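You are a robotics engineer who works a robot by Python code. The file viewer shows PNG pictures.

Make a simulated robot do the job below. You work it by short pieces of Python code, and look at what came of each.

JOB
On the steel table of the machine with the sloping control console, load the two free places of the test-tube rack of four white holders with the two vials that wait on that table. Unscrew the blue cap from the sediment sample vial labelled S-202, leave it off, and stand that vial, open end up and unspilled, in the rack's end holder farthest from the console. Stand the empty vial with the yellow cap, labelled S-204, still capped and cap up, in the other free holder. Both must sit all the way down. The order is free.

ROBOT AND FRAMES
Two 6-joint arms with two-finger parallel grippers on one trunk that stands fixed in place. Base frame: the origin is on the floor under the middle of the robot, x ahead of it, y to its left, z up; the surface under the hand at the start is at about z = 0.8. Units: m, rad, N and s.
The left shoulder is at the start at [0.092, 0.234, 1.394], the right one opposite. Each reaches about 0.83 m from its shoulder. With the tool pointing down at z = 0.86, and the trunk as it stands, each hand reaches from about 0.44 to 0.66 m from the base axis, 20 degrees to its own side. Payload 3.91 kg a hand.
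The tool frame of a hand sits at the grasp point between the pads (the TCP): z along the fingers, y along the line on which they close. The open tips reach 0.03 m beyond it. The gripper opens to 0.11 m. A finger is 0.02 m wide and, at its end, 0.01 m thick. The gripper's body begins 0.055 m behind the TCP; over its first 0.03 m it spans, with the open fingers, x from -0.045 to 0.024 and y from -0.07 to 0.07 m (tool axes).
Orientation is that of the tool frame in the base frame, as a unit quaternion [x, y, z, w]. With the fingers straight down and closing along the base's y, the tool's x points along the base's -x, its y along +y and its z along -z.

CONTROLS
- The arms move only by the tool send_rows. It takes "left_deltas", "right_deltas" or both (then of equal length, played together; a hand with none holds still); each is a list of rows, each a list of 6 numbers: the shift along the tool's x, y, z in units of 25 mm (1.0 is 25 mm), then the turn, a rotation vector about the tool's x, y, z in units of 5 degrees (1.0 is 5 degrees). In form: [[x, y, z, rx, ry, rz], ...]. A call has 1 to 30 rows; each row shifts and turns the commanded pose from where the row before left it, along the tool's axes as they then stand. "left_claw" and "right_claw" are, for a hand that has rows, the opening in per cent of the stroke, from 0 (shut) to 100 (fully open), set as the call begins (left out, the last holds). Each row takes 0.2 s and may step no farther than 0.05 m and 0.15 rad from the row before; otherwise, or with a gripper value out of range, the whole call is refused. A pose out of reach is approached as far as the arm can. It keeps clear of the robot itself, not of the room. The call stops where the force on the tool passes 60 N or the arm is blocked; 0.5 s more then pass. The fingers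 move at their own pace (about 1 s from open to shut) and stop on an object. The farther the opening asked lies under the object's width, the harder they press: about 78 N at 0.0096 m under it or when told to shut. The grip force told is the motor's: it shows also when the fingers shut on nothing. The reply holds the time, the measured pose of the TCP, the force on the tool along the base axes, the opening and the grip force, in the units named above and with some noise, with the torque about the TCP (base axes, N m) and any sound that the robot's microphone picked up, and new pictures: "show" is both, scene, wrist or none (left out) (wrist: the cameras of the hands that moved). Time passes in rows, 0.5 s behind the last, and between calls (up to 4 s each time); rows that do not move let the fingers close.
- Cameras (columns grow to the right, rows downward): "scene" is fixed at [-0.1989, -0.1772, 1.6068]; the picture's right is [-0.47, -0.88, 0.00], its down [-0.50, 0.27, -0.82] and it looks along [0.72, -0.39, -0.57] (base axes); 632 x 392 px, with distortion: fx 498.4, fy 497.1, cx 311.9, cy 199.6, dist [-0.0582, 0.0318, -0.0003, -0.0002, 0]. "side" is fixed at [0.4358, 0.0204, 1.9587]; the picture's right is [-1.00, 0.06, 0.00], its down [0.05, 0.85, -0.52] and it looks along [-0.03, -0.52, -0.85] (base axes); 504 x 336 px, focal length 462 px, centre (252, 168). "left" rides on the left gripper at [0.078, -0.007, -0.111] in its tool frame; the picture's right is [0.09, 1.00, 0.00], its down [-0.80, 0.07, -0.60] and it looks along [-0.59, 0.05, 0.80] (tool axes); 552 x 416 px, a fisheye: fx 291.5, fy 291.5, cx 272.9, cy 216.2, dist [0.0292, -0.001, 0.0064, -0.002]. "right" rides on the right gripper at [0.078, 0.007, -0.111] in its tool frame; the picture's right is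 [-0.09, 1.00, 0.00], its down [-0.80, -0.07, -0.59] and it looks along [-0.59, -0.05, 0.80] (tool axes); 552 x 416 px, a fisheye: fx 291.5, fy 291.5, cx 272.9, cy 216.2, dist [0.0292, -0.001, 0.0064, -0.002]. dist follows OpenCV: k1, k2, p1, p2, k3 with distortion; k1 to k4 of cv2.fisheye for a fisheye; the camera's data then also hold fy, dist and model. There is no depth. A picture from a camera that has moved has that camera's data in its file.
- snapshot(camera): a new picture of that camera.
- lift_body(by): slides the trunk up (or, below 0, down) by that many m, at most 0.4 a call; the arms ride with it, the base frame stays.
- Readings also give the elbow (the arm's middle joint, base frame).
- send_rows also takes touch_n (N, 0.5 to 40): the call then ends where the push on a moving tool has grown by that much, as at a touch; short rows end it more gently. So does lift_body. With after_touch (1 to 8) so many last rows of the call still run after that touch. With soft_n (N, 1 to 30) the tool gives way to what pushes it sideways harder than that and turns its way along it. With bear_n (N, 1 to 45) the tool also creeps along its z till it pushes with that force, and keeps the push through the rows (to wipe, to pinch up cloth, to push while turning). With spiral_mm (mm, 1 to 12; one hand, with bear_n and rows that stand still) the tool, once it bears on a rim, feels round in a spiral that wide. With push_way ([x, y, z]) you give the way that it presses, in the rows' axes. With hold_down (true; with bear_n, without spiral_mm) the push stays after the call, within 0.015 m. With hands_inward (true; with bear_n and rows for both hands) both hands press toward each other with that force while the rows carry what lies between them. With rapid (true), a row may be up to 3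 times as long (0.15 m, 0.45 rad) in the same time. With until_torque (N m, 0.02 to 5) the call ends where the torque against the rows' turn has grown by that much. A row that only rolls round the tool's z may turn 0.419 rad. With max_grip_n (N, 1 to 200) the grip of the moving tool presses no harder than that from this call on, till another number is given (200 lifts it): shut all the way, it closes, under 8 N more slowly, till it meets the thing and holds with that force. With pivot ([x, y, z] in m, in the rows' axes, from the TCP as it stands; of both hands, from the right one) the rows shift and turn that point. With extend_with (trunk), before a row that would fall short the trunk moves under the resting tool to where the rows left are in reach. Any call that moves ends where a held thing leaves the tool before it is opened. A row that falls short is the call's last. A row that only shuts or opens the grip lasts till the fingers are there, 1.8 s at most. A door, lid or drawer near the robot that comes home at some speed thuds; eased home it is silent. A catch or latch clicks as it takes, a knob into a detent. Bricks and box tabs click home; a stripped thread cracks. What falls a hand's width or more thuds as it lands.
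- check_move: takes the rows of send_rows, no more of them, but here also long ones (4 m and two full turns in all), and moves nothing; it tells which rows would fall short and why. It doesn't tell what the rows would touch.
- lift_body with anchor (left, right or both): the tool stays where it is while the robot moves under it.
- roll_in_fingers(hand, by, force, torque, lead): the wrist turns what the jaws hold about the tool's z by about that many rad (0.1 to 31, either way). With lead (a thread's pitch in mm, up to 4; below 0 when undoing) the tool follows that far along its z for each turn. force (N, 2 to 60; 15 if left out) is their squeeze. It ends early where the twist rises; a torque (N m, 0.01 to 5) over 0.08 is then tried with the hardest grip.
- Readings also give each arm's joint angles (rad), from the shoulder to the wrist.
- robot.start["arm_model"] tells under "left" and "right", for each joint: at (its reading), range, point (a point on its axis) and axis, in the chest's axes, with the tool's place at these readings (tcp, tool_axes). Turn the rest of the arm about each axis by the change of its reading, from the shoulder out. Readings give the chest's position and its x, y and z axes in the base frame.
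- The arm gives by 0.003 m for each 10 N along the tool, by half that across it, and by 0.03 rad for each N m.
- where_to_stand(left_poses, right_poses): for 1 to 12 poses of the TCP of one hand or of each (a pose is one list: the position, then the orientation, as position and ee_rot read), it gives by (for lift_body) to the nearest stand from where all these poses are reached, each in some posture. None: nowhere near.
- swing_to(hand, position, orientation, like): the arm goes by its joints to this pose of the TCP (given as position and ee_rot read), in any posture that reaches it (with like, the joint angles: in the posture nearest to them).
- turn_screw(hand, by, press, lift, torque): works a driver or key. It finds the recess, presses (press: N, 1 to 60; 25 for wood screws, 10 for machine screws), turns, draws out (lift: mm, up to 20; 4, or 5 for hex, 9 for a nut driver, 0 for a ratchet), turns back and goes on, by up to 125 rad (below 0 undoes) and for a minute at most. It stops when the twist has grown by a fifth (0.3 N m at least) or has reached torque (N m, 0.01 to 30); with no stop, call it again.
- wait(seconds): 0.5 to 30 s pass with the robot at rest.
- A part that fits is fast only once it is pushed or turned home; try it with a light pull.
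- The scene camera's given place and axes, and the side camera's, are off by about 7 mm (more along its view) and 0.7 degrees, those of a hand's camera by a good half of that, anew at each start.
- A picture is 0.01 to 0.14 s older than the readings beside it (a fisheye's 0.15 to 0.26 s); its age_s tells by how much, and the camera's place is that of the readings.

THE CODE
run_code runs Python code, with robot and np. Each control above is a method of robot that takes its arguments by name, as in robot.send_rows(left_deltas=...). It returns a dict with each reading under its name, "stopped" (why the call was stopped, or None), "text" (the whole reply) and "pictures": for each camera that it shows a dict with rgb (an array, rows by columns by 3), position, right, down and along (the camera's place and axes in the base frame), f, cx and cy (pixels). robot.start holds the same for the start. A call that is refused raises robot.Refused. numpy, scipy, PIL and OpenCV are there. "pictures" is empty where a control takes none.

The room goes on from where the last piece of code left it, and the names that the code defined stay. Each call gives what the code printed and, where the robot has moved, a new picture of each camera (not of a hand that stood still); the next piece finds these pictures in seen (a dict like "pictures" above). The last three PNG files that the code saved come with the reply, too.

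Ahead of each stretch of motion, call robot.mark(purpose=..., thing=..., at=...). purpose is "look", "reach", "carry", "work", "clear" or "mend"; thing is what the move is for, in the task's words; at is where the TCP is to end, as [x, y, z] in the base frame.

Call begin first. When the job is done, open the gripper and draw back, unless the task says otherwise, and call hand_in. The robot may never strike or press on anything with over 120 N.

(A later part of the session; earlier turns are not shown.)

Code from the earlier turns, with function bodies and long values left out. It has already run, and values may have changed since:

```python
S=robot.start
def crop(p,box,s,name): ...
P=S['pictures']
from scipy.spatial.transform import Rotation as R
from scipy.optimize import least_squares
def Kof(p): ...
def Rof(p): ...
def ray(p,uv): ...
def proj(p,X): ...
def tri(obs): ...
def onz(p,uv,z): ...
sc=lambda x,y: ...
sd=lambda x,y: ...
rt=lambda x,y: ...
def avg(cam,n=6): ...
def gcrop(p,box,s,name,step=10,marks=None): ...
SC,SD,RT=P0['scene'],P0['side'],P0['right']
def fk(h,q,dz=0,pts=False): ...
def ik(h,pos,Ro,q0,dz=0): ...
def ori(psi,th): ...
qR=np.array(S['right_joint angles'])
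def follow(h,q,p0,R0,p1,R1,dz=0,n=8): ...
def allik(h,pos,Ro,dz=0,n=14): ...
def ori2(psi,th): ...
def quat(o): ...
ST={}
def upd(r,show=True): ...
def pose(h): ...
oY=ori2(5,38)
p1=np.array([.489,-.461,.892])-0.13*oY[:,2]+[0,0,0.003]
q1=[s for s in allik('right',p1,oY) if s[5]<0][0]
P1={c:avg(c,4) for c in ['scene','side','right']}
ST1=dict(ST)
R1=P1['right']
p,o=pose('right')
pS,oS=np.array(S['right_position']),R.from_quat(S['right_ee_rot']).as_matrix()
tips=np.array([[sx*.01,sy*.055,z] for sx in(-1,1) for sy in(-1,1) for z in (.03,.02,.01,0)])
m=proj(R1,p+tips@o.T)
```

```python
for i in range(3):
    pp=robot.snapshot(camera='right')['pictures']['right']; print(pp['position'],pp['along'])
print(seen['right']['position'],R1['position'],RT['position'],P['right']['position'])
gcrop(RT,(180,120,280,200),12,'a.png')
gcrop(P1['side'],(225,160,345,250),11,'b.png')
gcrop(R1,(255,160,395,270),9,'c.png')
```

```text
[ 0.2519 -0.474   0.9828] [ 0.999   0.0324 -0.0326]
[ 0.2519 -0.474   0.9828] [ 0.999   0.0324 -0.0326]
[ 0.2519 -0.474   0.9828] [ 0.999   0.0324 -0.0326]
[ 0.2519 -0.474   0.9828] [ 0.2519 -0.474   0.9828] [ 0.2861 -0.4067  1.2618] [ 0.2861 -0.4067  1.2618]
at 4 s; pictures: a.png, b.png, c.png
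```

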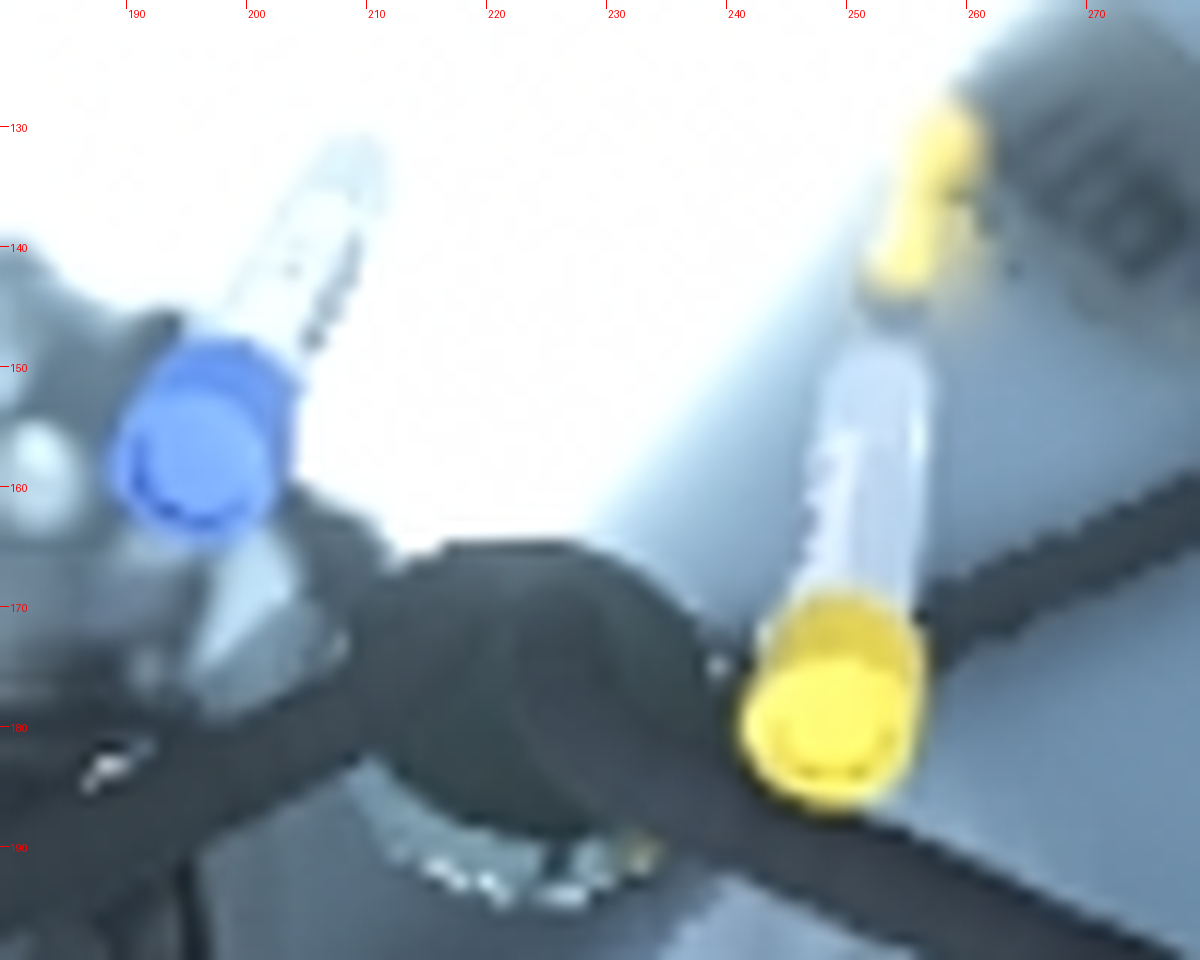

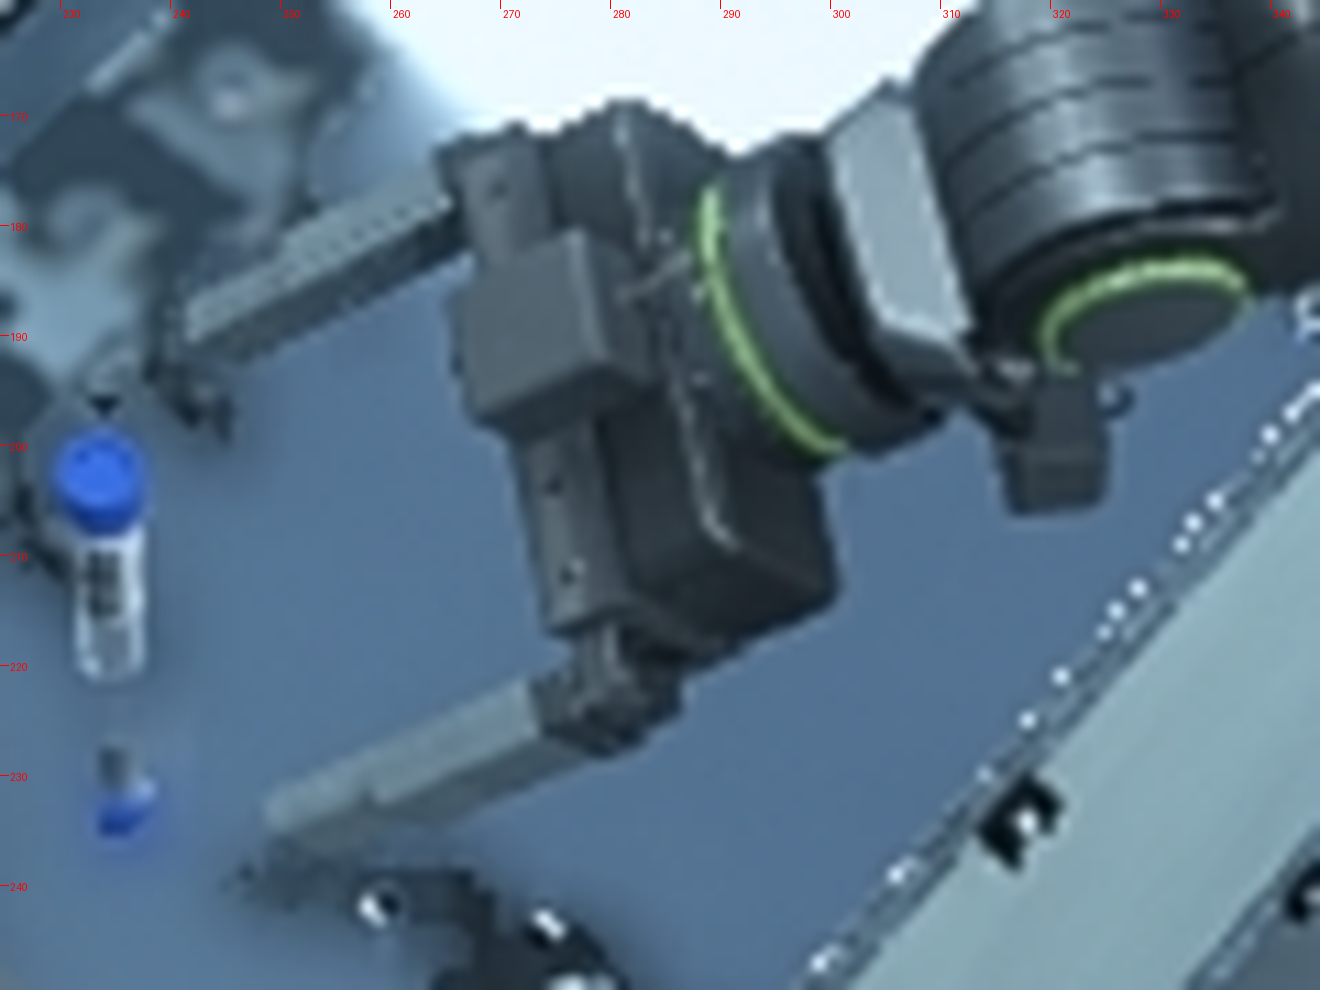

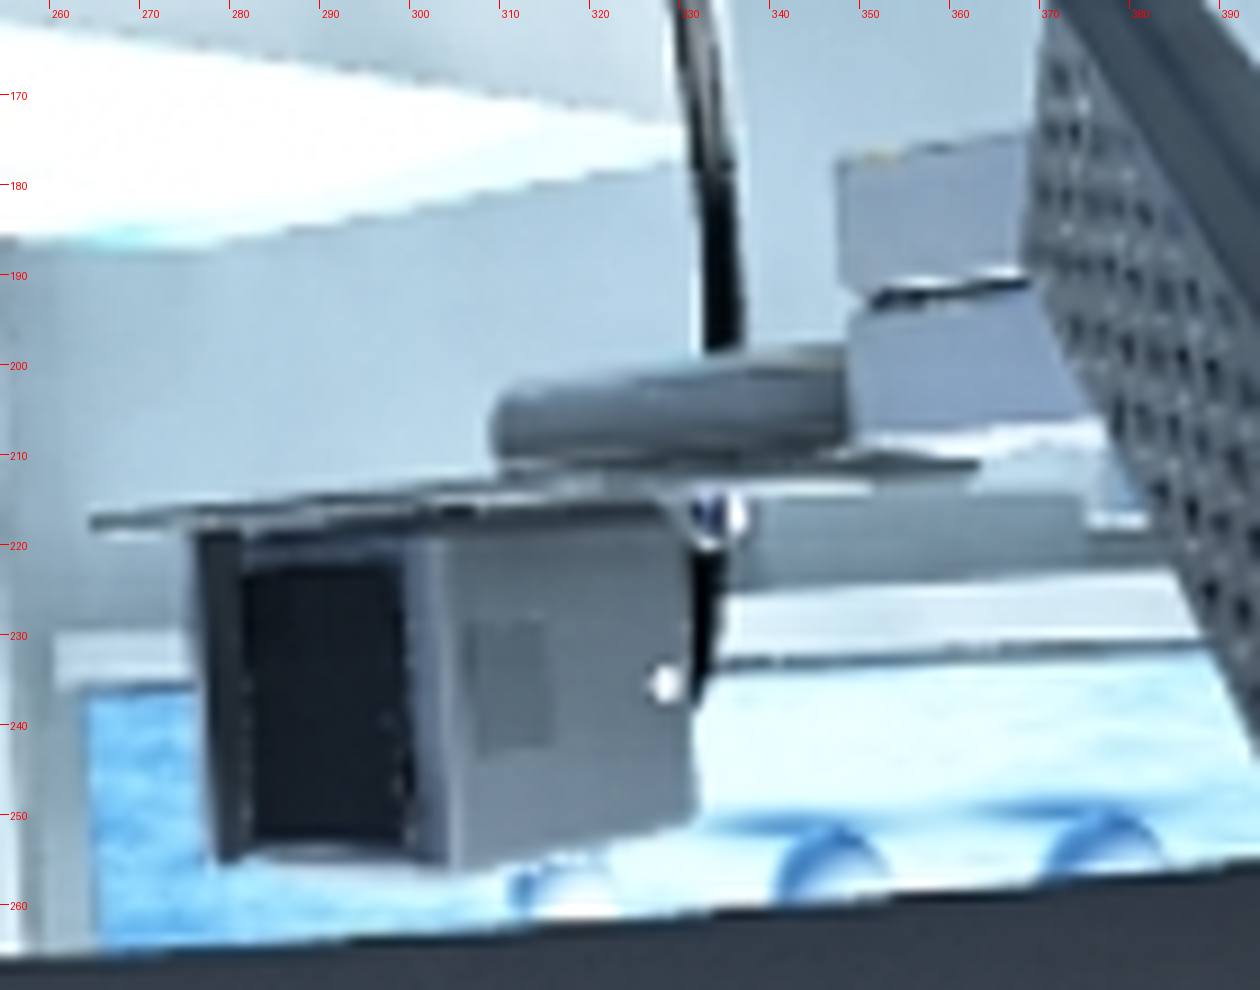

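```python
def orth(M): u,s,vt=np.linalg.svd(M); return u@vt
MR=orth(np.array([[-0.0875,0.9962,0],[-0.8011,-0.0704,-0.5943],[-0.592,-0.052,0.8042]])); MP=np.array([.078,.007,-.111])
def toolcam(p): 
    q=dict(p); q.update(position=MP,right=MR[0],down=MR[1],along=MR[2]); return q
def tool_from_cam(p):
    o=Rof(p).T@MR; return np.array(p['position'])-o@MP,o
def corr(p,e):
    q=dict(p); Rc=Rof(p); q['position']=np.array(p['position'])+Rc.T@e[:3]; Rn=R.from_rotvec(e[3:]).as_matrix()@Rc
    q.update(right=Rn[0],down=Rn[1],along=Rn[2]); return q
V={'sc':('scene',SC),'sd':('side',SD),'r0':('right',RT),'r1':('right',R1),'rt':('right',toolcam(R1))}
OB={'blue':{'sc':(314.4,278.0),'sd':(233.5,202.2),'r0':(195.7,158.2),'r1':(182.6,116.6)},
'yel':{'sc':(274.5,275.7),'r0':(248.4,180.4),'r1':(277.7,127.8)},
'red1':{'sc':(427.4,223.2),'sd':(244.6,109.2),'r0':(22.8,183.5)},
'red2':{'sc':(396.7,217.4),'sd':(228.6,123.7),'r0':(56.5,206.6)},
'h2':{'sc':(366.2,219.2),'sd':(212.6,141.8),'r0':(98.4,222.3)},
'h1':{'sc':(337.4,213.3),'sd':(195.8,156.9)},
'led4':{'sc':(425.7,235.2),'r0':(22.7,158.3),'sd':(259.2,116.8)},
'led3':{'sc':(393.5,229),'r0':(59.5,184),'sd':(243.7,131.8)},
'led2':{'r0':(99,210.2),'sd':(227,146.5)},
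'scanled':{'sd':(202.9,228.2),'r0':(281.2,237.8),'r1':(328.5,235.4)},
'scanc':{'sd':(213,215),'r0':(256.5,232.5),'r1':(304.5,256.3)},
'screw':{'sd':(193,236.7),'r0':(292.3,243),'r1':(334.3,220)},
'platec2':{'sd':(198.5,247.5),'r0':(312,232.5),'r1':(363.3,211)},
'rackc1':{'sd':(192.8,186.3),'sc':(309.8,235.3),'r1':(170.3,173)},
'rackhole':{'sd':(190.8,176.8),'sc':(319.8,230),'r1':(147,177)},
'hole':{'sc':(379.3,357.7),'r0':(158,44)},
}
FIX=[('rt',[.01,-.055,.03],(168,174.8),1.5),('rt',[-.01,-.055,.03],(177,203.5),1.5),('rt',[.01,.055,.03],(370.8,158.5),1.5),('rt',[-.01,.055,.03],(367.8,189),1.5)]
CAMS=['right','scene','side']; SIG={'right':[.0025]*3+[.0045]*3,'scene':[.004,.004,.007]+[.007]*3,'side':[.004,.004,.007]+[.007]*3,'left':[.0025]*3+[.0045]*3}
def BA(verbose=True):
    global E,XP
    names=list(OB); X0=[tri([(V[v][1],uv) for v,uv in OB[n].items()])[0] for n in names]; nc=len(CAMS)
    def f(x,det=False):
        e={c:x[6*i:6*i+6] for i,c in enumerate(CAMS)}; cv={v:corr(p,e[c]) for v,(c,p) in V.items()}; X=x[6*nc:].reshape(-1,3); res=[]
        for n,Xi in zip(names,X):
            rr={v:proj(cv[v],Xi)[0]-uv for v,uv in OB[n].items()}; res+=[r/0.5 for r in rr.values()]
            if det: print(n,Xi,{v:r.round(1).tolist() for v,r in rr.items()})
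        for v,Xi,uv,s in FIX:
            r=proj(cv[v],Xi)[0]-uv; res.append(r/s)
            if det: print('fix',v,Xi,r.round(1))
        return np.concatenate(res+[e[c]/SIG[c] for c in CAMS])
    s=least_squares(f,np.r_[np.zeros(6*nc),np.ravel(X0)],loss='soft_l1',f_scale=2,x_scale=1e-3)
    E={c:s.x[6*i:6*i+6] for i,c in enumerate(CAMS)}; XP=dict(zip(names,s.x[6*nc:].reshape(-1,3)))
    if verbose: f(s.x,True)
    print(E)
BA()
print(tool_from_cam(RT)[0],S['right_position'],tool_from_cam(R1)[0],ST['right_position'],p1)
```

```text
blue [ 0.4424 -0.5232  0.9023] {'sc': [0.3, -0.2], 'sd': [0.5, 0.3], 'r0': [0.1, 0.3], 'r1': [-0.0, -0.1]}
yel [ 0.4846 -0.4553  0.9017] {'sc': [0.5, 0.2], 'r0': [0.4, 0.2], 'r1': [-0.1, 0.0]}
red1 [ 0.404  -0.7627  0.9814] {'sc': [-0.0, -0.1], 'sd': [-0.2, 0.1], 'r0': [-0.1, -0.1]}
red2 [ 0.4476 -0.7169  0.9825] {'sc': [-0.1, 0.1], 'sd': [0.1, -0.4], 'r0': [0.1, 0.0]}
h2 [ 0.4919 -0.6724  0.9646] {'sc': [0.0, -0.2], 'sd': [-0.1, -0.0], 'r0': [0.1, -0.2]}
h1 [ 0.5351 -0.6267  0.9665] {'sc': [-0.1, 0.1], 'sd': [-0.0, -0.2]}
led4 [ 0.3662 -0.7274  0.9906] {'sc': [0.2, -0.2], 'r0': [0.1, 0.0], 'sd': [0.1, 0.3]}
led3 [ 0.4098 -0.6809  0.9924] {'sc': [-0.1, -0.1], 'r0': [0.0, -0.2], 'sd': [-0.1, -0.2]}
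led2 [ 0.4538 -0.6363  0.9933] {'r0': [0.1, -0.0], 'sd': [0.0, -0.1]}
scanled [ 0.5145 -0.4141  0.9938] {'sd': [0.1, 0.1], 'r0': [0.2, -0.0], 'r1': [-0.1, 0.0]}
scanc [ 0.4915 -0.4404  1.0082] {'sd': [-0.4, -0.5], 'r0': [0.2, -0.3], 'r1': [-0.0, 0.1]}
screw [ 0.5375 -0.4015  0.9799] {'sd': [0.4, -0.4], 'r0': [-0.2, 0.5], 'r1': [0.3, -0.3]}
platec2 [ 0.5263 -0.375   0.9737] {'sd': [-0.0, 0.5], 'r0': [0.1, -0.2], 'r1': [-0.3, 0.2]}
rackc1 [ 0.547  -0.5657  0.9198] {'sd': [-0.1, 0.2], 'sc': [-0.4, 0.2], 'r1': [-0.3, 0.1]}
rackhole [ 0.5525 -0.5943  0.9204] {'sd': [-0.1, 0.2], 'sc': [0.0, 0.1], 'r1': [-0.1, 0.1]}
hole [ 0.2837 -0.5815  0.7963] {'sc': [-0.3, 0.1], 'r0': [-0.2, -0.0]}
fix rt [0.01, -0.055, 0.03] [ 0.4 -0.8]
fix rt [-0.01, -0.055, 0.03] [0.6 0.3]
fix rt [0.01, 0.055, 0.03] [-0.4 -0.7]
fix rt [-0.01, 0.055, 0.03] [-0.5  0.6]
{'right': array([ 0.0009, -0.0018,  0.0032,  0.0015, -0.0052, -0.0013]), 'scene': array([-0.0006,  0.0006,  0.0055,  0.0037,  0.0055,  0.008 ]), 'side': array([ 0.0016, -0.    , -0.003 ,  0.0031, -0.0044,  0.0071])}
[ 0.364  -0.4138  1.1507] [0.3644, -0.4137, 1.1489] [ 0.3875 -0.4696  0.9754] [0.3863, -0.4701, 0.9745] [ 0.3869 -0.4699  0.975 ]
at 4 s; pictures: none, as the robot has not moved
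```

```python
from scipy.spatial.transform import Slerp
from scipy.interpolate import PchipInterpolator
CMD={'right':(p1.copy(),oY.copy()),'left':pose('left')}
def path(start,wps,step=0.025,rstep=0.12,n=None,ease=True):
    ps=np.array([start[0]]+[w[0] for w in wps],float); Rs=R.from_matrix([start[1]]+[w[1] for w in wps])
    d=np.maximum(np.linalg.norm(np.diff(ps,axis=0),axis=1)/step,(Rs[1:]*Rs[:-1].inv()).magnitude()/rstep)+1e-6
    t=np.r_[0,np.cumsum(d)]
    if n is None: n=max(1,int(np.ceil(t[-1]*(1.3 if ease else 1))))
    s=np.linspace(0,1,n+1)[1:]
    if ease: s=0.45*s+0.55*(3*s**2-2*s**3)
    tt=np.clip(s*t[-1],0,t[-1]); pp=PchipInterpolator(t,ps)(tt); rr=Slerp(t,Rs)(tt).as_matrix()
    return list(zip(pp,rr))
def torows(start,poses):
    rows=[];p,o=start
    for pn,on in poses:
        rows.append(np.r_[o.T@(pn-p)/.025,np.degrees(R.from_matrix(o.T@on).as_rotvec())/5].tolist()); p,o=pn,on
    return rows
def brief(r,hs):
    print('t',r['time'],'stopped',r['stopped'])
    for h in hs: print(h,r[h+'_position'],'cmd',CMD[h][0],'rot err deg',np.degrees(R.from_matrix(pose(h)[1]@CMD[h][1].T).as_rotvec()).round(2),'F',r[h+'_ft_force'],'T',r[h+'_torque'],'w',r[h+'_width'],'g',r[h+'_grip_force'],'q',r[h+'_joint angles'])
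    for l in r['text'].split('\n'):
        if not l.startswith(('time','left_','right_','chest','trunk')): print('  >',l)
def go(poses,**kw):
    a={h+'_deltas':torows(CMD[h],ps) for h,ps in poses.items()}
    r=upd(robot.send_rows(**a,**kw),False)
    for h,ps in poses.items(): CMD[h]=ps[-1] if not r['stopped'] else pose(h)
    brief(r,poses); return r
def chk(poses):
    print(robot.check_move(**{h+'_deltas':torows(CMD[h],ps) for h,ps in poses.items()})['text'])
def C(p,c='right'): return corr(p,E[c])
print('block',tri([(C(R1),(349,208)),(C(RT),(294.5,218))]))
GY=np.array([.4846,-.4553,.893]); tY=GY-0.018*oY[:,2]
ps=path(CMD['right'],[(tY,oY)],step=0.015); chk({'right':ps})
r=go({'right':ps},right_claw=42)
R2=avg('right',4); print(tool_from_cam(R2)[0])
gcrop(R2,(170,0,370,260),5,'a.png',10,proj(C(R2),[XP['yel'],XP['yel']-[0,0,.102]]))
```

```text
block (array([ 0.5037, -0.3963,  0.9707]), [0.2, 0.2])
every row is in reach
t 6.7 stopped None
right [0.4704, -0.457, 0.9048] cmd [ 0.4705 -0.4565  0.9041] rot err deg [ 0.04  0.26 -0.13] F [-0.8, 0.7, 0.3] T [-0.01, -0.03, -0.04] w 0.0465 g 0.0 q [-0.171, 0.607, 0.0, 1.503, 0.916, -0.468, -0.374]
  > right joints allow a turn about the tool's z of: [3.316, -2.618]
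[ 0.471  -0.4564  0.9054]
at 7 s; pictures: scene, right, side, a.png
```

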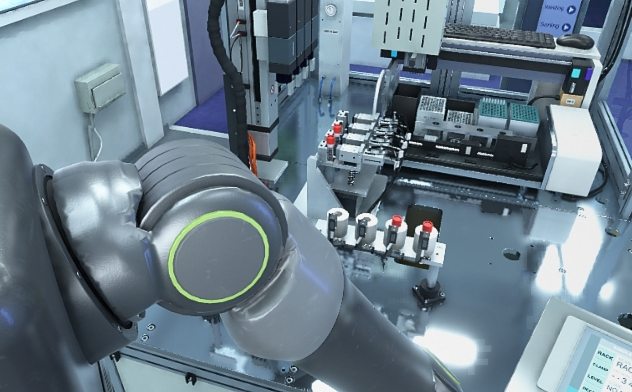

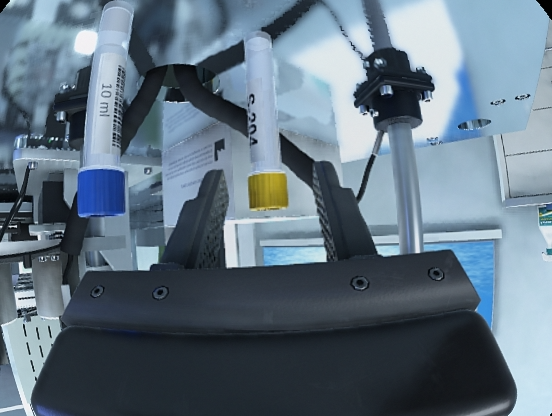

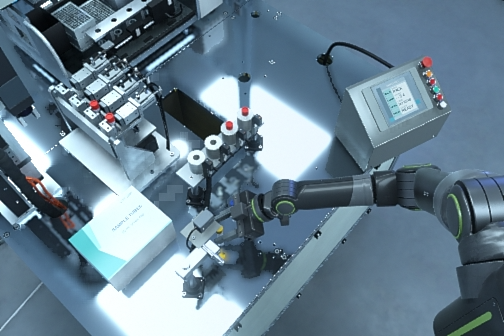

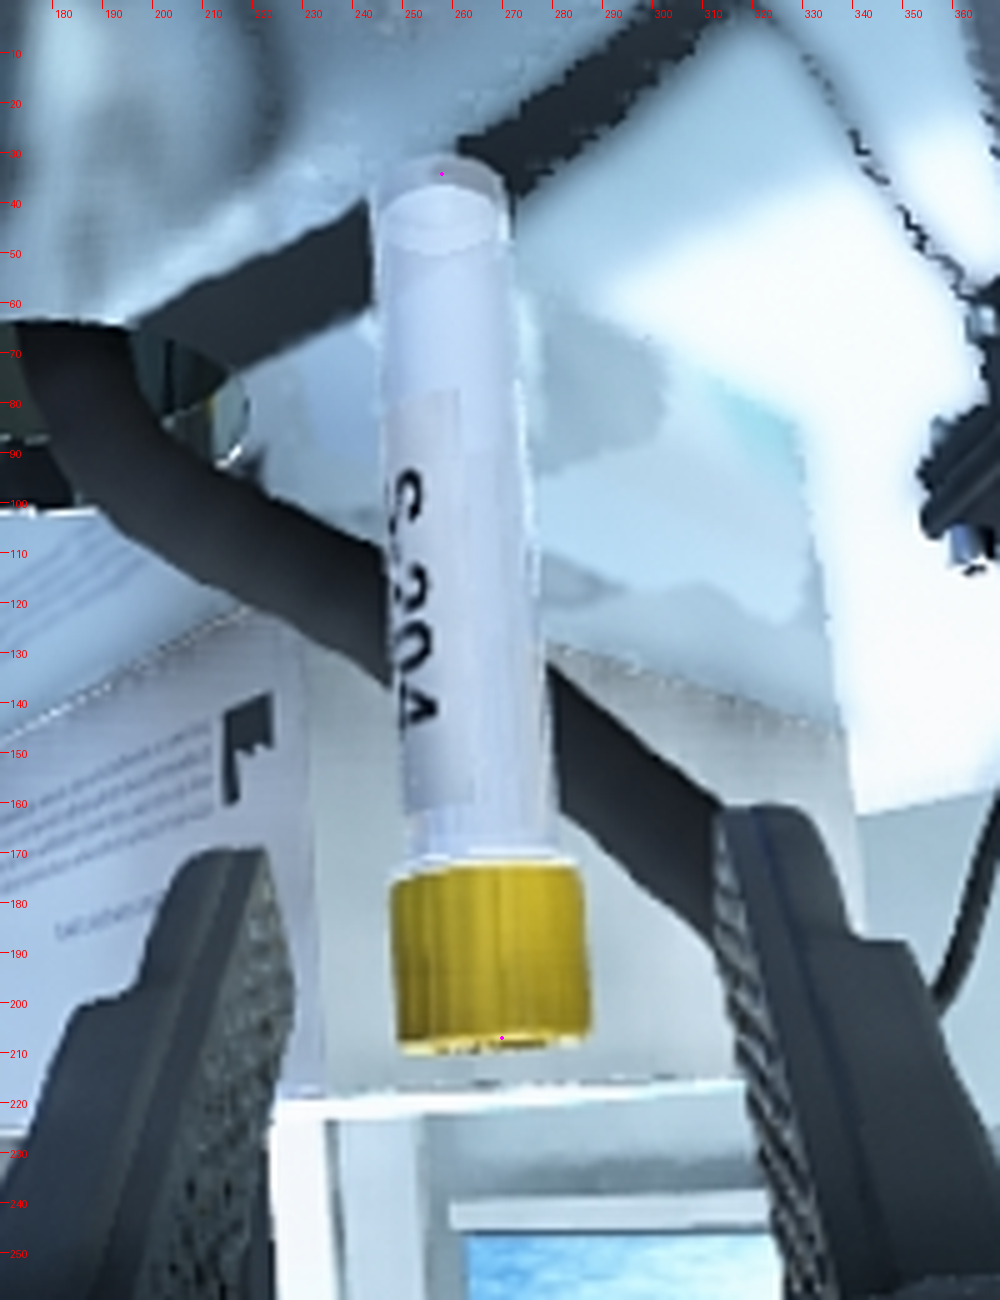

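```python
r=go({'right':[CMD['right']]},right_claw=0,max_grip_n=25)
R3=avg('right',4); print(tool_from_cam(R3)[0])
gcrop(R3,(170,0,370,260),5,'a.png',10,proj(C(R3),[XP['yel'],XP['yel']-[0,0,.102]]))
gcrop(R2,(60,0,160,230),6,'b.png',10,proj(C(R2),[XP['blue'],XP['blue']-[0,0,.102]]))
def wY(G,psi,th=38,d=.018): o=ori2(psi,th); return (np.array(G)-d*o[:,2],o)
def sim(h,ps,q=None,every=2):
    q=np.array(ST[h+'_joint angles']) if q is None else q
    for i,(p,o) in enumerate(ps):
        q,e=ik(h,p,o,q)
        if i%every==0 or i==len(ps)-1: print(i,p.round(3),q.round(2),round(e,4))
    return q
wps=[wY([.478,-.458,.915],5),wY([.452,-.474,.975],4),wY([.442,-.49,1.04],2),wY([.447,-.54,1.10],-2),wY([.47,-.62,1.113],-8),wY([.490,-.669,1.103],-10),wY([.4919,-.6724,1.075],-10)]
ps=path(CMD['right'],wps,step=0.022); print(len(ps)); chk({'right':ps}); sim('right',ps)
```

```text
t 9.4 stopped None
right [0.4703, -0.4567, 0.9046] cmd [ 0.4705 -0.4565  0.9041] rot err deg [ 0.25  0.01 -0.03] F [0.2, 0.2, 1.3] T [0.0, 0.02, -0.02] w 0.019 g 22.8 q [-0.173, 0.606, 0.0, 1.499, 0.927, -0.461, -0.384]
  > right joints allow a turn about the tool's z of: [3.316, -2.618]
[ 0.471  -0.4574  0.9036]
24
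every row is in reach
0 [ 0.468 -0.457  0.912] [-0.19  0.62  0.    1.54  0.9  -0.48 -0.33] 0.0
2 [ 0.461 -0.461  0.934] [-0.22  0.68  0.    1.62  0.86 -0.5  -0.23] 0.0
4 [ 0.448 -0.468  0.961] [-0.28  0.76  0.    1.72  0.82 -0.5  -0.09] 0.0
6 [ 0.436 -0.477  0.993] [-0.34  0.87  0.    1.82  0.77 -0.5   0.08] 0.0
8 [ 0.429 -0.485  1.032] [-0.4   1.02  0.    1.92  0.69 -0.49  0.32] 0.0
10 [ 0.428 -0.5    1.07 ] [-0.45  1.2   0.    1.97  0.62 -0.45  0.6 ] 0.0
12 [ 0.431 -0.529  1.105] [-0.53  1.44  0.    1.96  0.49 -0.35  0.94] 0.0
14 [ 0.438 -0.563  1.118] [-0.56  1.53  0.    1.88  0.47 -0.27  1.07] 0.0
16 [ 0.451 -0.603  1.123] [-0.5   1.52  0.    1.76  0.79 -0.25  0.77] 0.0
18 [ 0.464 -0.639  1.123] [-0.39  1.45  0.    1.62  1.18 -0.3   0.32] 0.0
20 [ 0.475 -0.665  1.115] [-0.28  1.37  0.    1.49  1.35 -0.38  0.06] 0.0
22 [ 0.478 -0.67   1.097] [-0.23  1.3   0.    1.44  1.36 -0.41 -0.03] 0.0
23 [ 0.478 -0.67   1.086] [-0.22  1.26  0.    1.42  1.35 -0.41 -0.06] 0.0
at 9 s; pictures: scene, right, side, a.png, b.png
```

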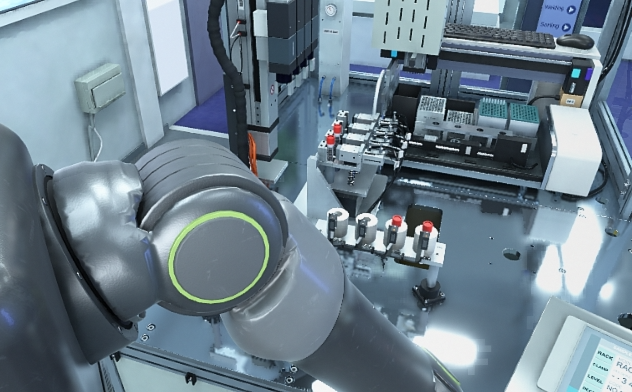

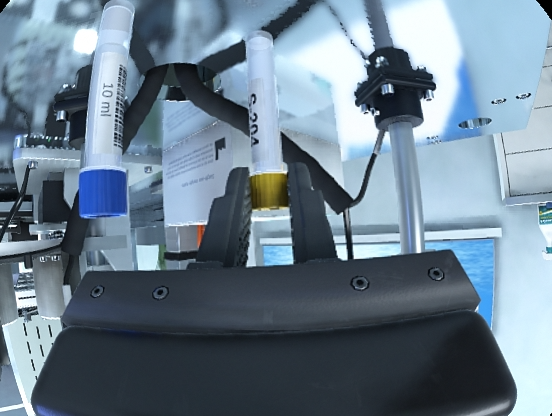

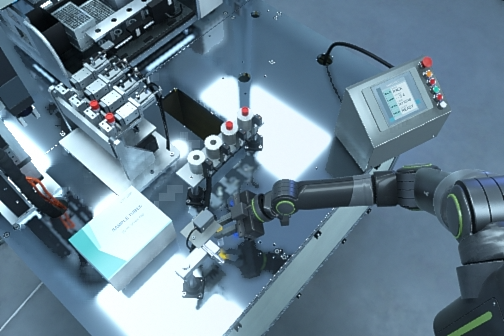

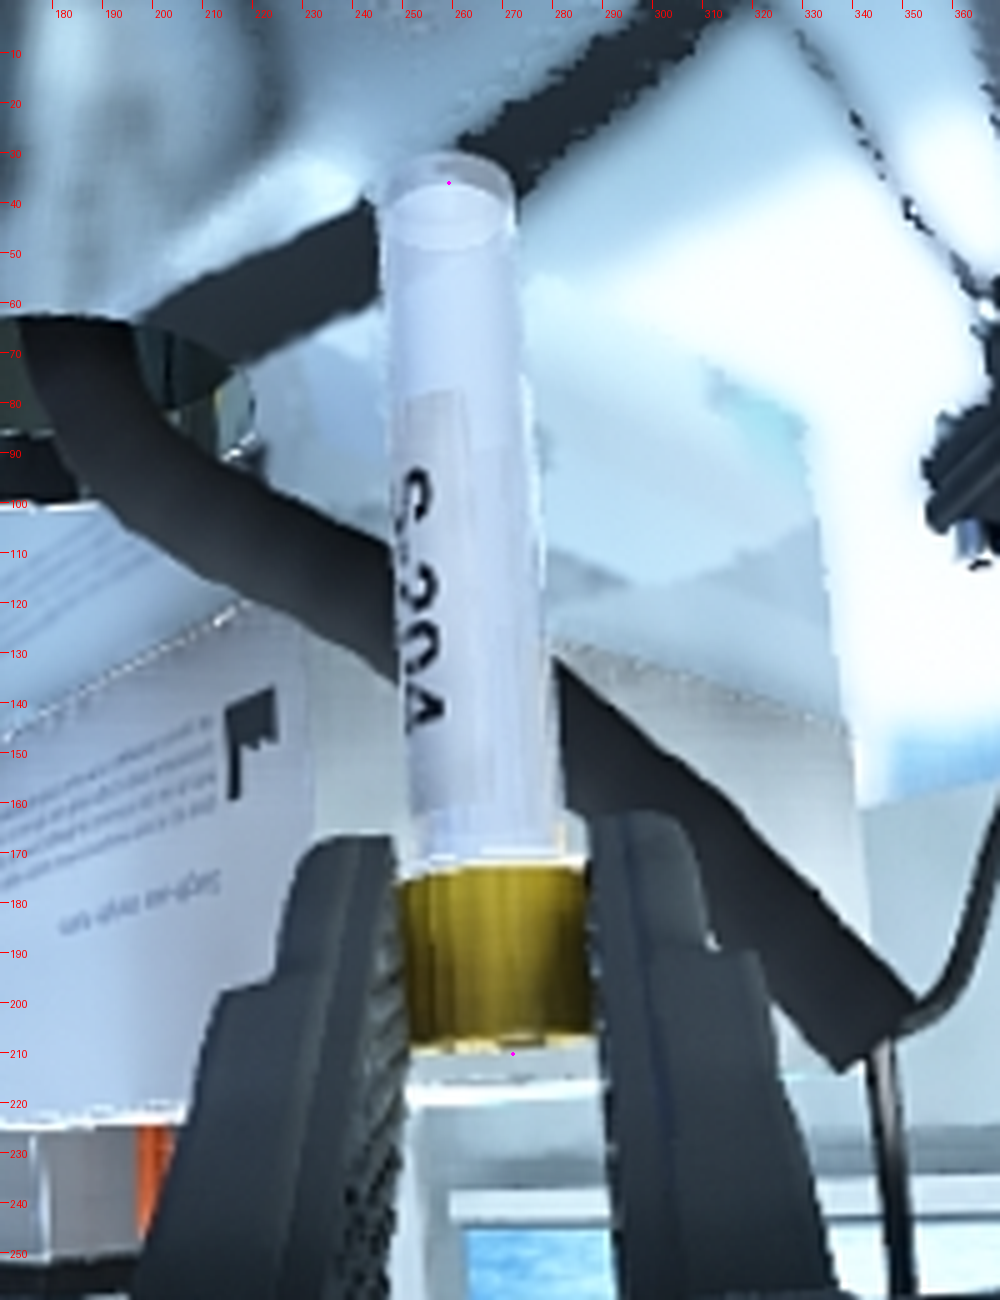

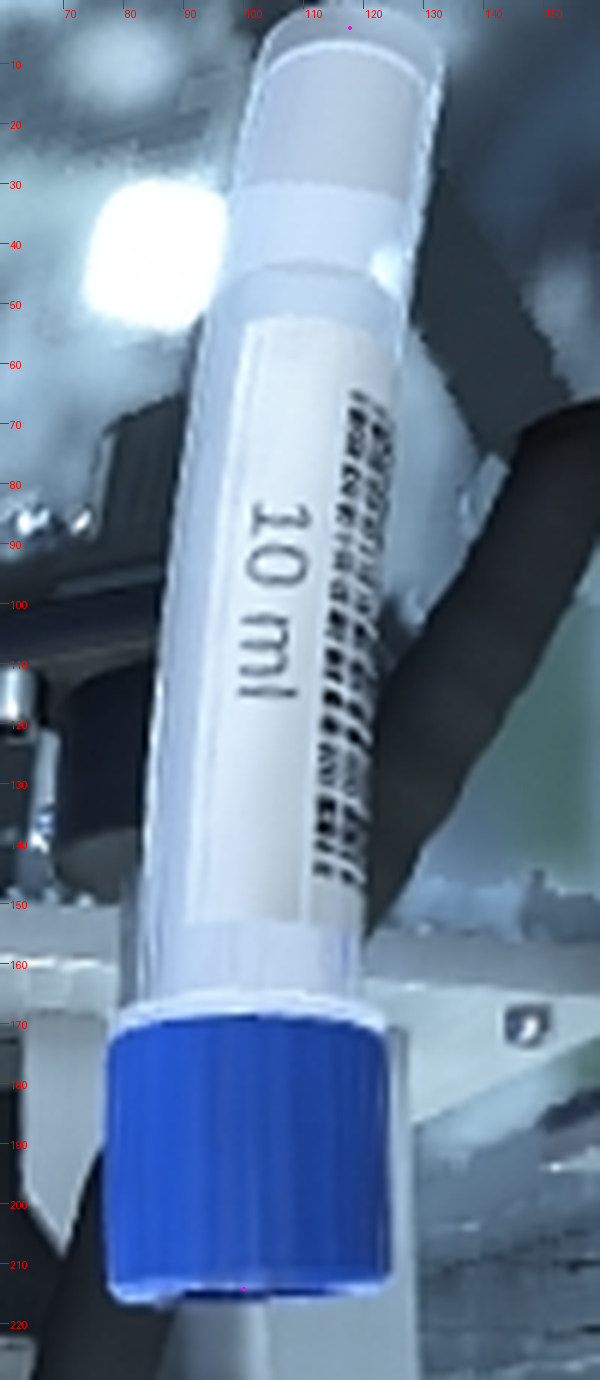

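```python
robot.mark(purpose='carry',thing='yellow-capped vial S-204 to the free inner holder',at=wY([.4919,-.6724,1.012],-10)[0].tolist())
r=go({'right':ps})
def blend(p,h='right'):
    a,oa=tool_from_cam(p); b,ob=pose(h); c,oc=CMD[h]
    print('cam',a,'read',b,'cmd',c)
    pos=0.25*a+0.4*b+0.35*c; o=R.from_matrix([oa,ob,oc]).mean([.3,.4,.3]).as_matrix(); q=dict(p); Rc=MR@o.T
    q.update(position=pos+o@MP,right=Rc[0],down=Rc[1],along=Rc[2],tcp=pos,o=o); return q
def circ(c,r,n=24): a=np.linspace(0,2*np.pi,n,endpoint=False); return np.array(c)+r*np.c_[np.cos(a),np.sin(a),0*a]
R4=blend(avg('right',5)); SD4=avg('side',5); SC4=avg('scene',5)
gcrop(R4,(200,0,380,100),8,'a.png',10,proj(C(R4),np.r_[circ(XP['h2'],.009),circ(XP['h2'],.0225),circ(XP['h1'],.009),circ(XP['h1'],.0225)]))
gcrop(SD4,(170,90,270,180),11,'b.png')
```

```text
t 14.8 stopped None
right [0.4777, -0.6709, 1.0856] cmd [ 0.4779 -0.6699  1.0861] rot err deg [-0.03  0.21 -0.11] F [-0.5, -0.3, -0.7] T [0.04, -0.02, 0.02] w 0.019 g 22.5 q [-0.213, 1.258, 0.0, 1.422, 1.337, -0.415, -0.052]
  > right joints allow a turn about the tool's z of: [2.967, -2.967]
cam [ 0.479  -0.6703  1.0866] read [ 0.4777 -0.6709  1.0856] cmd [ 0.4779 -0.6699  1.0861]
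at 15 s; pictures: scene, right, side, a.png, b.png
```

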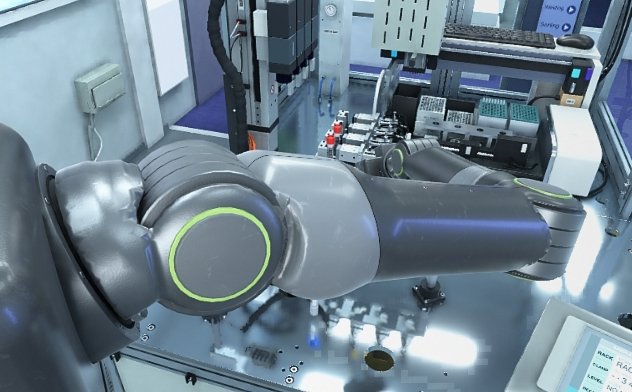

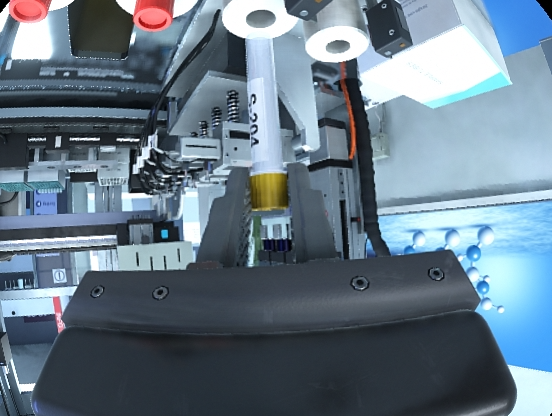

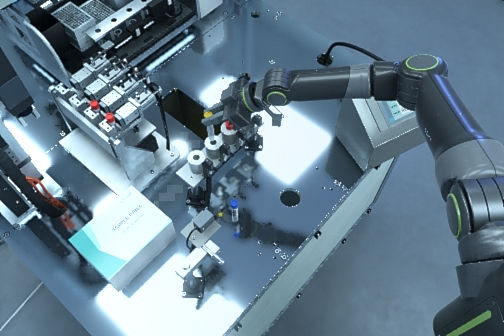

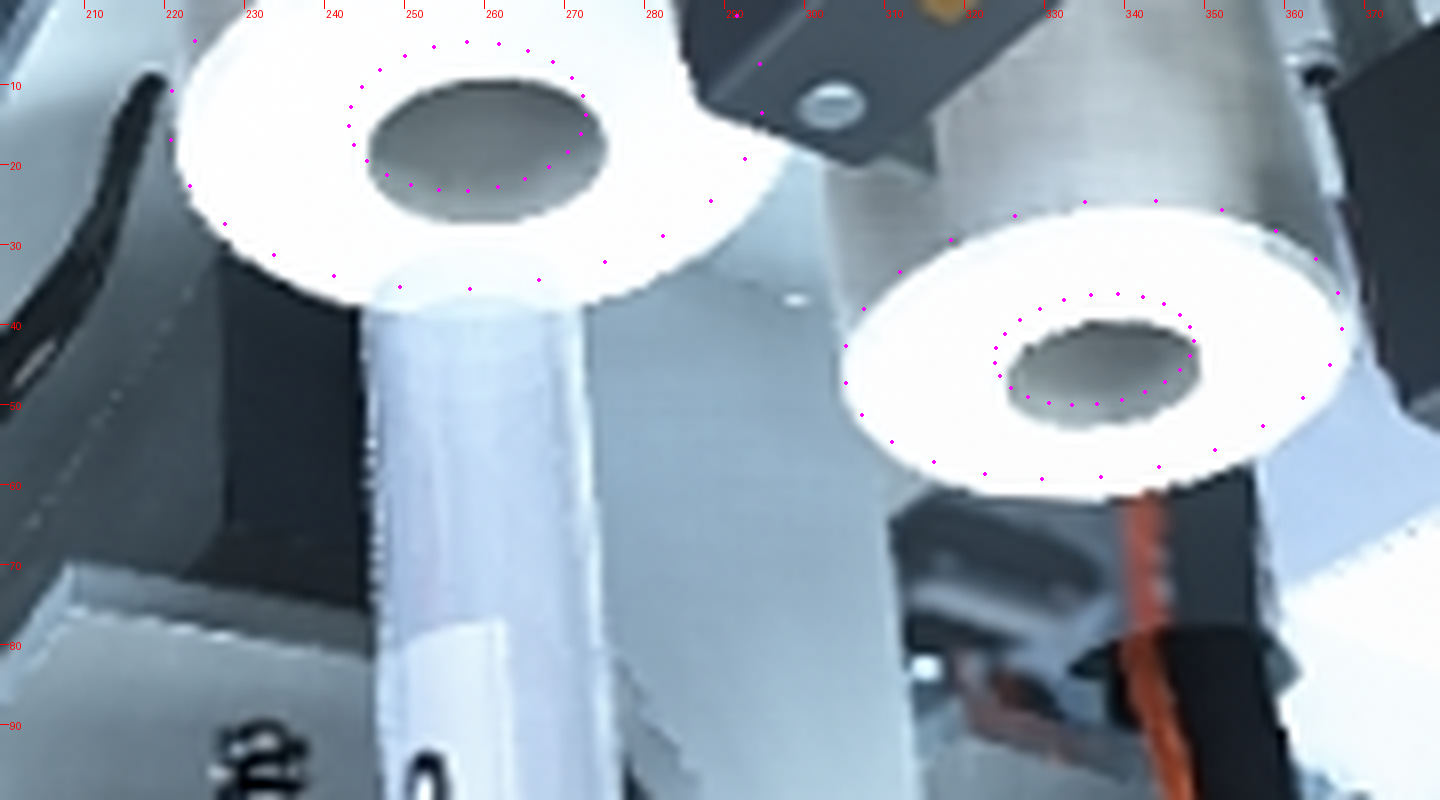

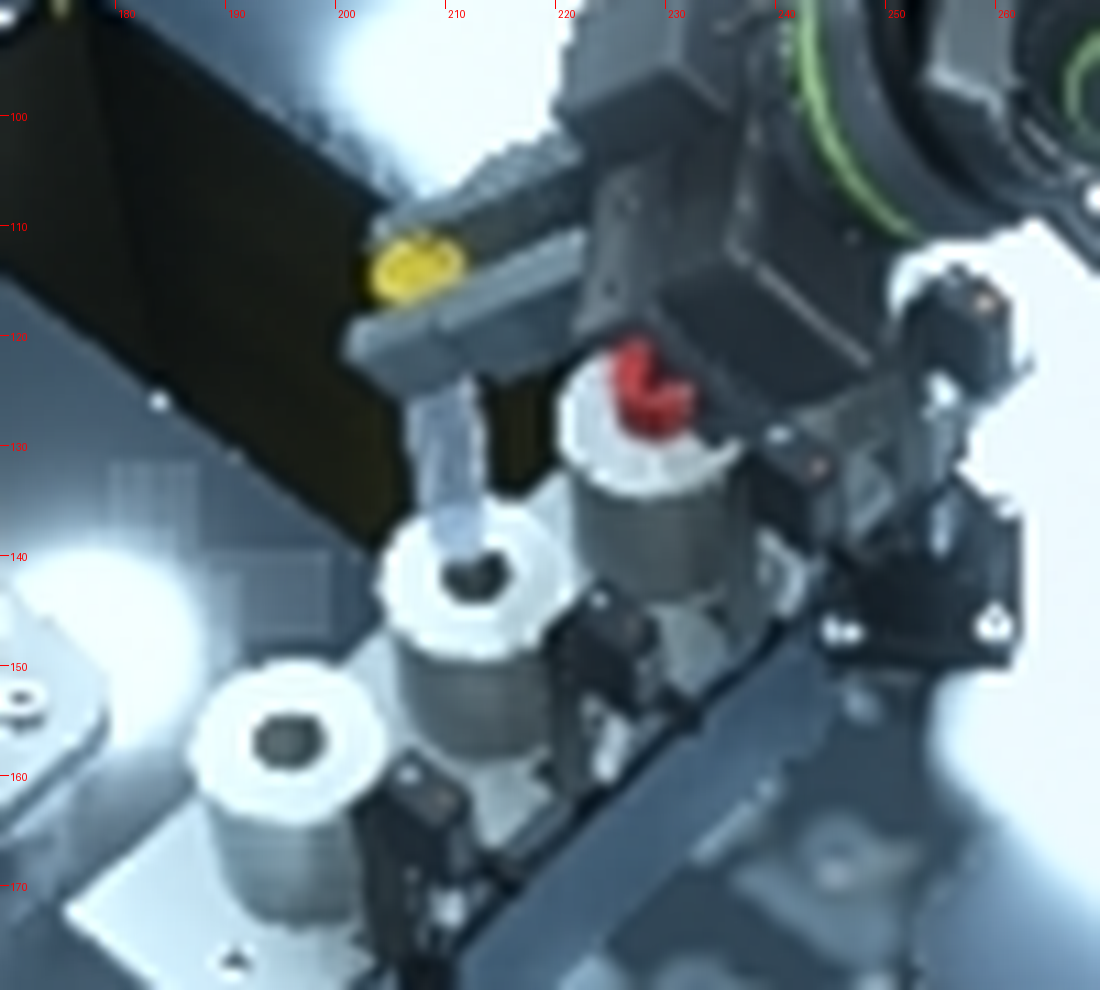

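```python
def BA(verbose=True):
    global E,XP,CV
    names=list(OB); X0=[tri([(V[v][1],uv) for v,uv in OB[n].items()])[0] for n in names]; nc=len(CAMS)
    mv=[v for v,(c,p) in V.items() if c in('right','left') and v not in('rt','lt')]; nm=len(mv)
    def cams(x):
        e={c:x[6*i:6*i+6] for i,c in enumerate(CAMS)}; d={v:x[6*(nc+i):6*(nc+i)+6] for i,v in enumerate(mv)}
        return e,d,{v:corr(p,e[c]+d.get(v,0)) for v,(c,p) in V.items()}
    def f(x,det=False):
        e,d,cv=cams(x); X=dict(zip(names,x[6*(nc+nm):].reshape(-1,3))); res=[]
        for n,Xi in X.items():
            rr={v:proj(cv[v],Xi)[0]-uv for v,uv in OB[n].items()}; res+=[r/0.4 for r in rr.values()]
            if det: print(n,Xi,{v:r.round(1).tolist() for v,r in rr.items()})
        for v,Xi,uv,s in FIX:
            r=proj(cv[v],Xi)[0]-uv; res.append(r/s)
            if det: print('fix',v,Xi,r.round(1))
        res.append(np.array([(X[a][2]-X[b][2])/.0003 for a,b in LEVEL]))
        res.append(EXTRA(X))
        return np.concatenate(res+[e[c]/SIG[c] for c in CAMS]+[d[v]/([.0006]*3+[.002]*3) for v in mv])
    s=least_squares(f,np.r_[np.zeros(6*(nc+nm)),np.ravel(X0)],loss='soft_l1',f_scale=2,x_scale=1e-3)
    E,d,CV=cams(s.x); XP=dict(zip(names,s.x[6*(nc+nm):].reshape(-1,3)))
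    if verbose: f(s.x,True)
    print(E,d)
LEVEL=[('h1','h2'),('red1','red2'),('led3','led4'),('led3','led2'),('blue','yel')]
def setpose(p,pos,o):
    q=dict(p); Rc=MR@o.T; q.update(position=pos+o@MP,right=Rc[0],down=Rc[1],along=Rc[2],tcp=pos,o=o); return q
t2=np.array([.4706,-.4568,.9045]); o2=R.from_matrix([tool_from_cam(R2)[1],tool_from_cam(R3)[1],oY]).mean().as_matrix()
V['r2']=('right',setpose(R2,t2,o2)); V['r4']=('right',R4)
V['r1']=('right',setpose(R1,np.array([.3868,-.4699,.9749]),R.from_matrix([tool_from_cam(R1)[1],oY,R.from_quat(ST1['right_ee_rot']).as_matrix()]).mean().as_matrix()))
V['r0']=('right',setpose(RT,np.array([.3642,-.4137,1.1496]),R.from_matrix([tool_from_cam(RT)[1],oS]).mean().as_matrix()))
OB['blue']['r2']=(100.6,214.8); OB['yel']['r2']=(268.4,208.3); OB['h2']['r4']=(260.4,18.6); OB['h1']['r4']=(337.3,46.3)
OB['yel4']={'r4':(269.4,208.1),'sd':(207.3,113.9)}
EXTRA=lambda X:(R4['o'].T@(X['yel4']-R4['tcp'])-o2.T@(X['yel']-t2))/.0008
BA()
vert=np.array([XP['h2']+[0,0,z] for z in np.arange(0,.125,.01)])
gcrop(SD4,(195,105,235,155),24,'b.png',5,proj(CV['sd'],vert))
gcrop(R4,(220,0,310,220),6,'a.png',10,proj(CV['r4'],vert))
gcrop(R4,(0,0,200,60),8,'c.png',10,proj(CV['r4'],[XP['red1'],XP['red2']]))
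g=SD4['rgbf'].mean(2)
for row in range(126,136):
    seg=g[row,203:218]; w=np.clip((seg-seg.min())/(np.median(seg[5:10])-seg.min()),0,1); pv=proj(CV['sd'],vert)
    print(row,(w*np.arange(203,218)).sum()/w.sum(),w.sum(),np.interp(row,pv[::-1,1],pv[::-1,0]))
```

```text
blue [ 0.4437 -0.5247  0.9012] {'sc': [0.3, 0.1], 'sd': [0.1, 0.2], 'r0': [0.0, 0.3], 'r1': [0.0, -0.2], 'r2': [0.0, 0.1]}
yel [ 0.4862 -0.4562  0.9011] {'sc': [0.2, 0.2], 'r0': [0.5, 0.3], 'r1': [-0.1, 0.2], 'r2': [0.0, -0.1]}
red1 [ 0.4027 -0.7606  0.9849] {'sc': [-0.1, -0.1], 'sd': [-0.2, 0.2], 'r0': [-0.2, -0.2]}
red2 [ 0.4467 -0.7161  0.9849] {'sc': [-0.0, 0.1], 'sd': [-0.0, -0.3], 'r0': [0.1, -0.0]}
h2 [ 0.4903 -0.6709  0.9684] {'sc': [-0.1, -0.6], 'sd': [0.2, -0.0], 'r0': [0.0, -0.0], 'r4': [-0.0, -0.1]}
h1 [ 0.5345 -0.6266  0.9684] {'sc': [-0.2, -0.1], 'sd': [-0.0, -0.1], 'r4': [-0.0, -0.1]}
led4 [ 0.365  -0.7249  0.9943] {'sc': [-0.1, -0.2], 'r0': [-0.1, 0.0], 'sd': [0.1, 0.3]}
led3 [ 0.4091 -0.6802  0.9943] {'sc': [-0.1, -0.0], 'r0': [0.1, -0.2], 'sd': [-0.2, -0.2]}
led2 [ 0.4535 -0.6366  0.9944] {'r0': [0.1, -0.1], 'sd': [-0.2, -0.1]}
scanled [ 0.5151 -0.4147  0.9941] {'sd': [0.1, 0.1], 'r0': [0.1, -0.0], 'r1': [-0.1, 0.0]}
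scanc [ 0.4919 -0.441   1.0086] {'sd': [-0.5, -0.4], 'r0': [0.1, -0.3], 'r1': [0.1, 0.0]}
screw [ 0.5382 -0.4022  0.9802] {'sd': [0.4, -0.3], 'r0': [-0.3, 0.5], 'r1': [0.4, -0.3]}
platec2 [ 0.5271 -0.3756  0.9738] {'sd': [0.1, 0.7], 'r0': [0.1, -0.2], 'r1': [-0.3, 0.2]}
rackc1 [ 0.5473 -0.5676  0.92  ] {'sd': [-0.1, 0.1], 'sc': [0.0, 0.2], 'r1': [-0.1, 0.1]}
rackhole [ 0.5526 -0.5963  0.9206] {'sd': [-0.1, 0.0], 'sc': [0.5, 0.1], 'r1': [0.2, 0.0]}
hole [ 0.2844 -0.582   0.798 ] {'sc': [-0.5, 0.2], 'r0': [-0.4, 0.0]}
yel4 [ 0.4941 -0.6739  1.0823] {'r4': [0.0, 0.0], 'sd': [0.6, -0.1]}
fix rt [0.01, -0.055, 0.03] [ 1.1 -0.7]
fix rt [-0.01, -0.055, 0.03] [1.2 0.2]
fix rt [0.01, 0.055, 0.03] [-0.8 -0.4]
fix rt [-0.01, 0.055, 0.03] [-0.8  0.7]
{'right': array([ 0.002 , -0.0022,  0.0023,  0.0041,  0.0008, -0.0001]), 'scene': array([-0.0022,  0.0008,  0.0087,  0.0029,  0.0037,  0.0105]), 'side': array([ 0.003 ,  0.0001, -0.0043,  0.0028, -0.0035,  0.0001])} {'r0': array([ 0.0002,  0.0002, -0.0002,  0.0012,  0.0001, -0.0006]), 'r1': array([-0.0001,  0.0002,  0.0002,  0.0008,  0.0003,  0.0001]), 'r2': array([ 0.0001, -0.0001,  0.0001, -0.0003, -0.0002,  0.0002]), 'r4': array([-0.0002, -0.0003, -0.0003, -0.0009,  0.0003,  0.0003])}
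126 209.57733927434757 6.942550505050505 210.85558908891002
127 209.8123525446579 7.158021712907117 210.97725903726973
128 209.97838743121463 7.706822372464659 211.09892898562947
129 210.019778541428 7.74393849793022 211.22059893398918
130 210.01601687631845 7.742891712038718 211.34226888234892
131 210.22375759593777 7.223692122669873 211.46393883070863
132 210.41281764423843 6.7863340563991335 211.58560877906837
133 210.33929890813556 6.78607242339833 211.7072787274281
134 210.70005738175263 7.353224834237492 211.8289486757878
135 212.13963407789873 10.03830985915493 211.95061862414755
at 15 s; pictures: b.png, a.png, c.png
```

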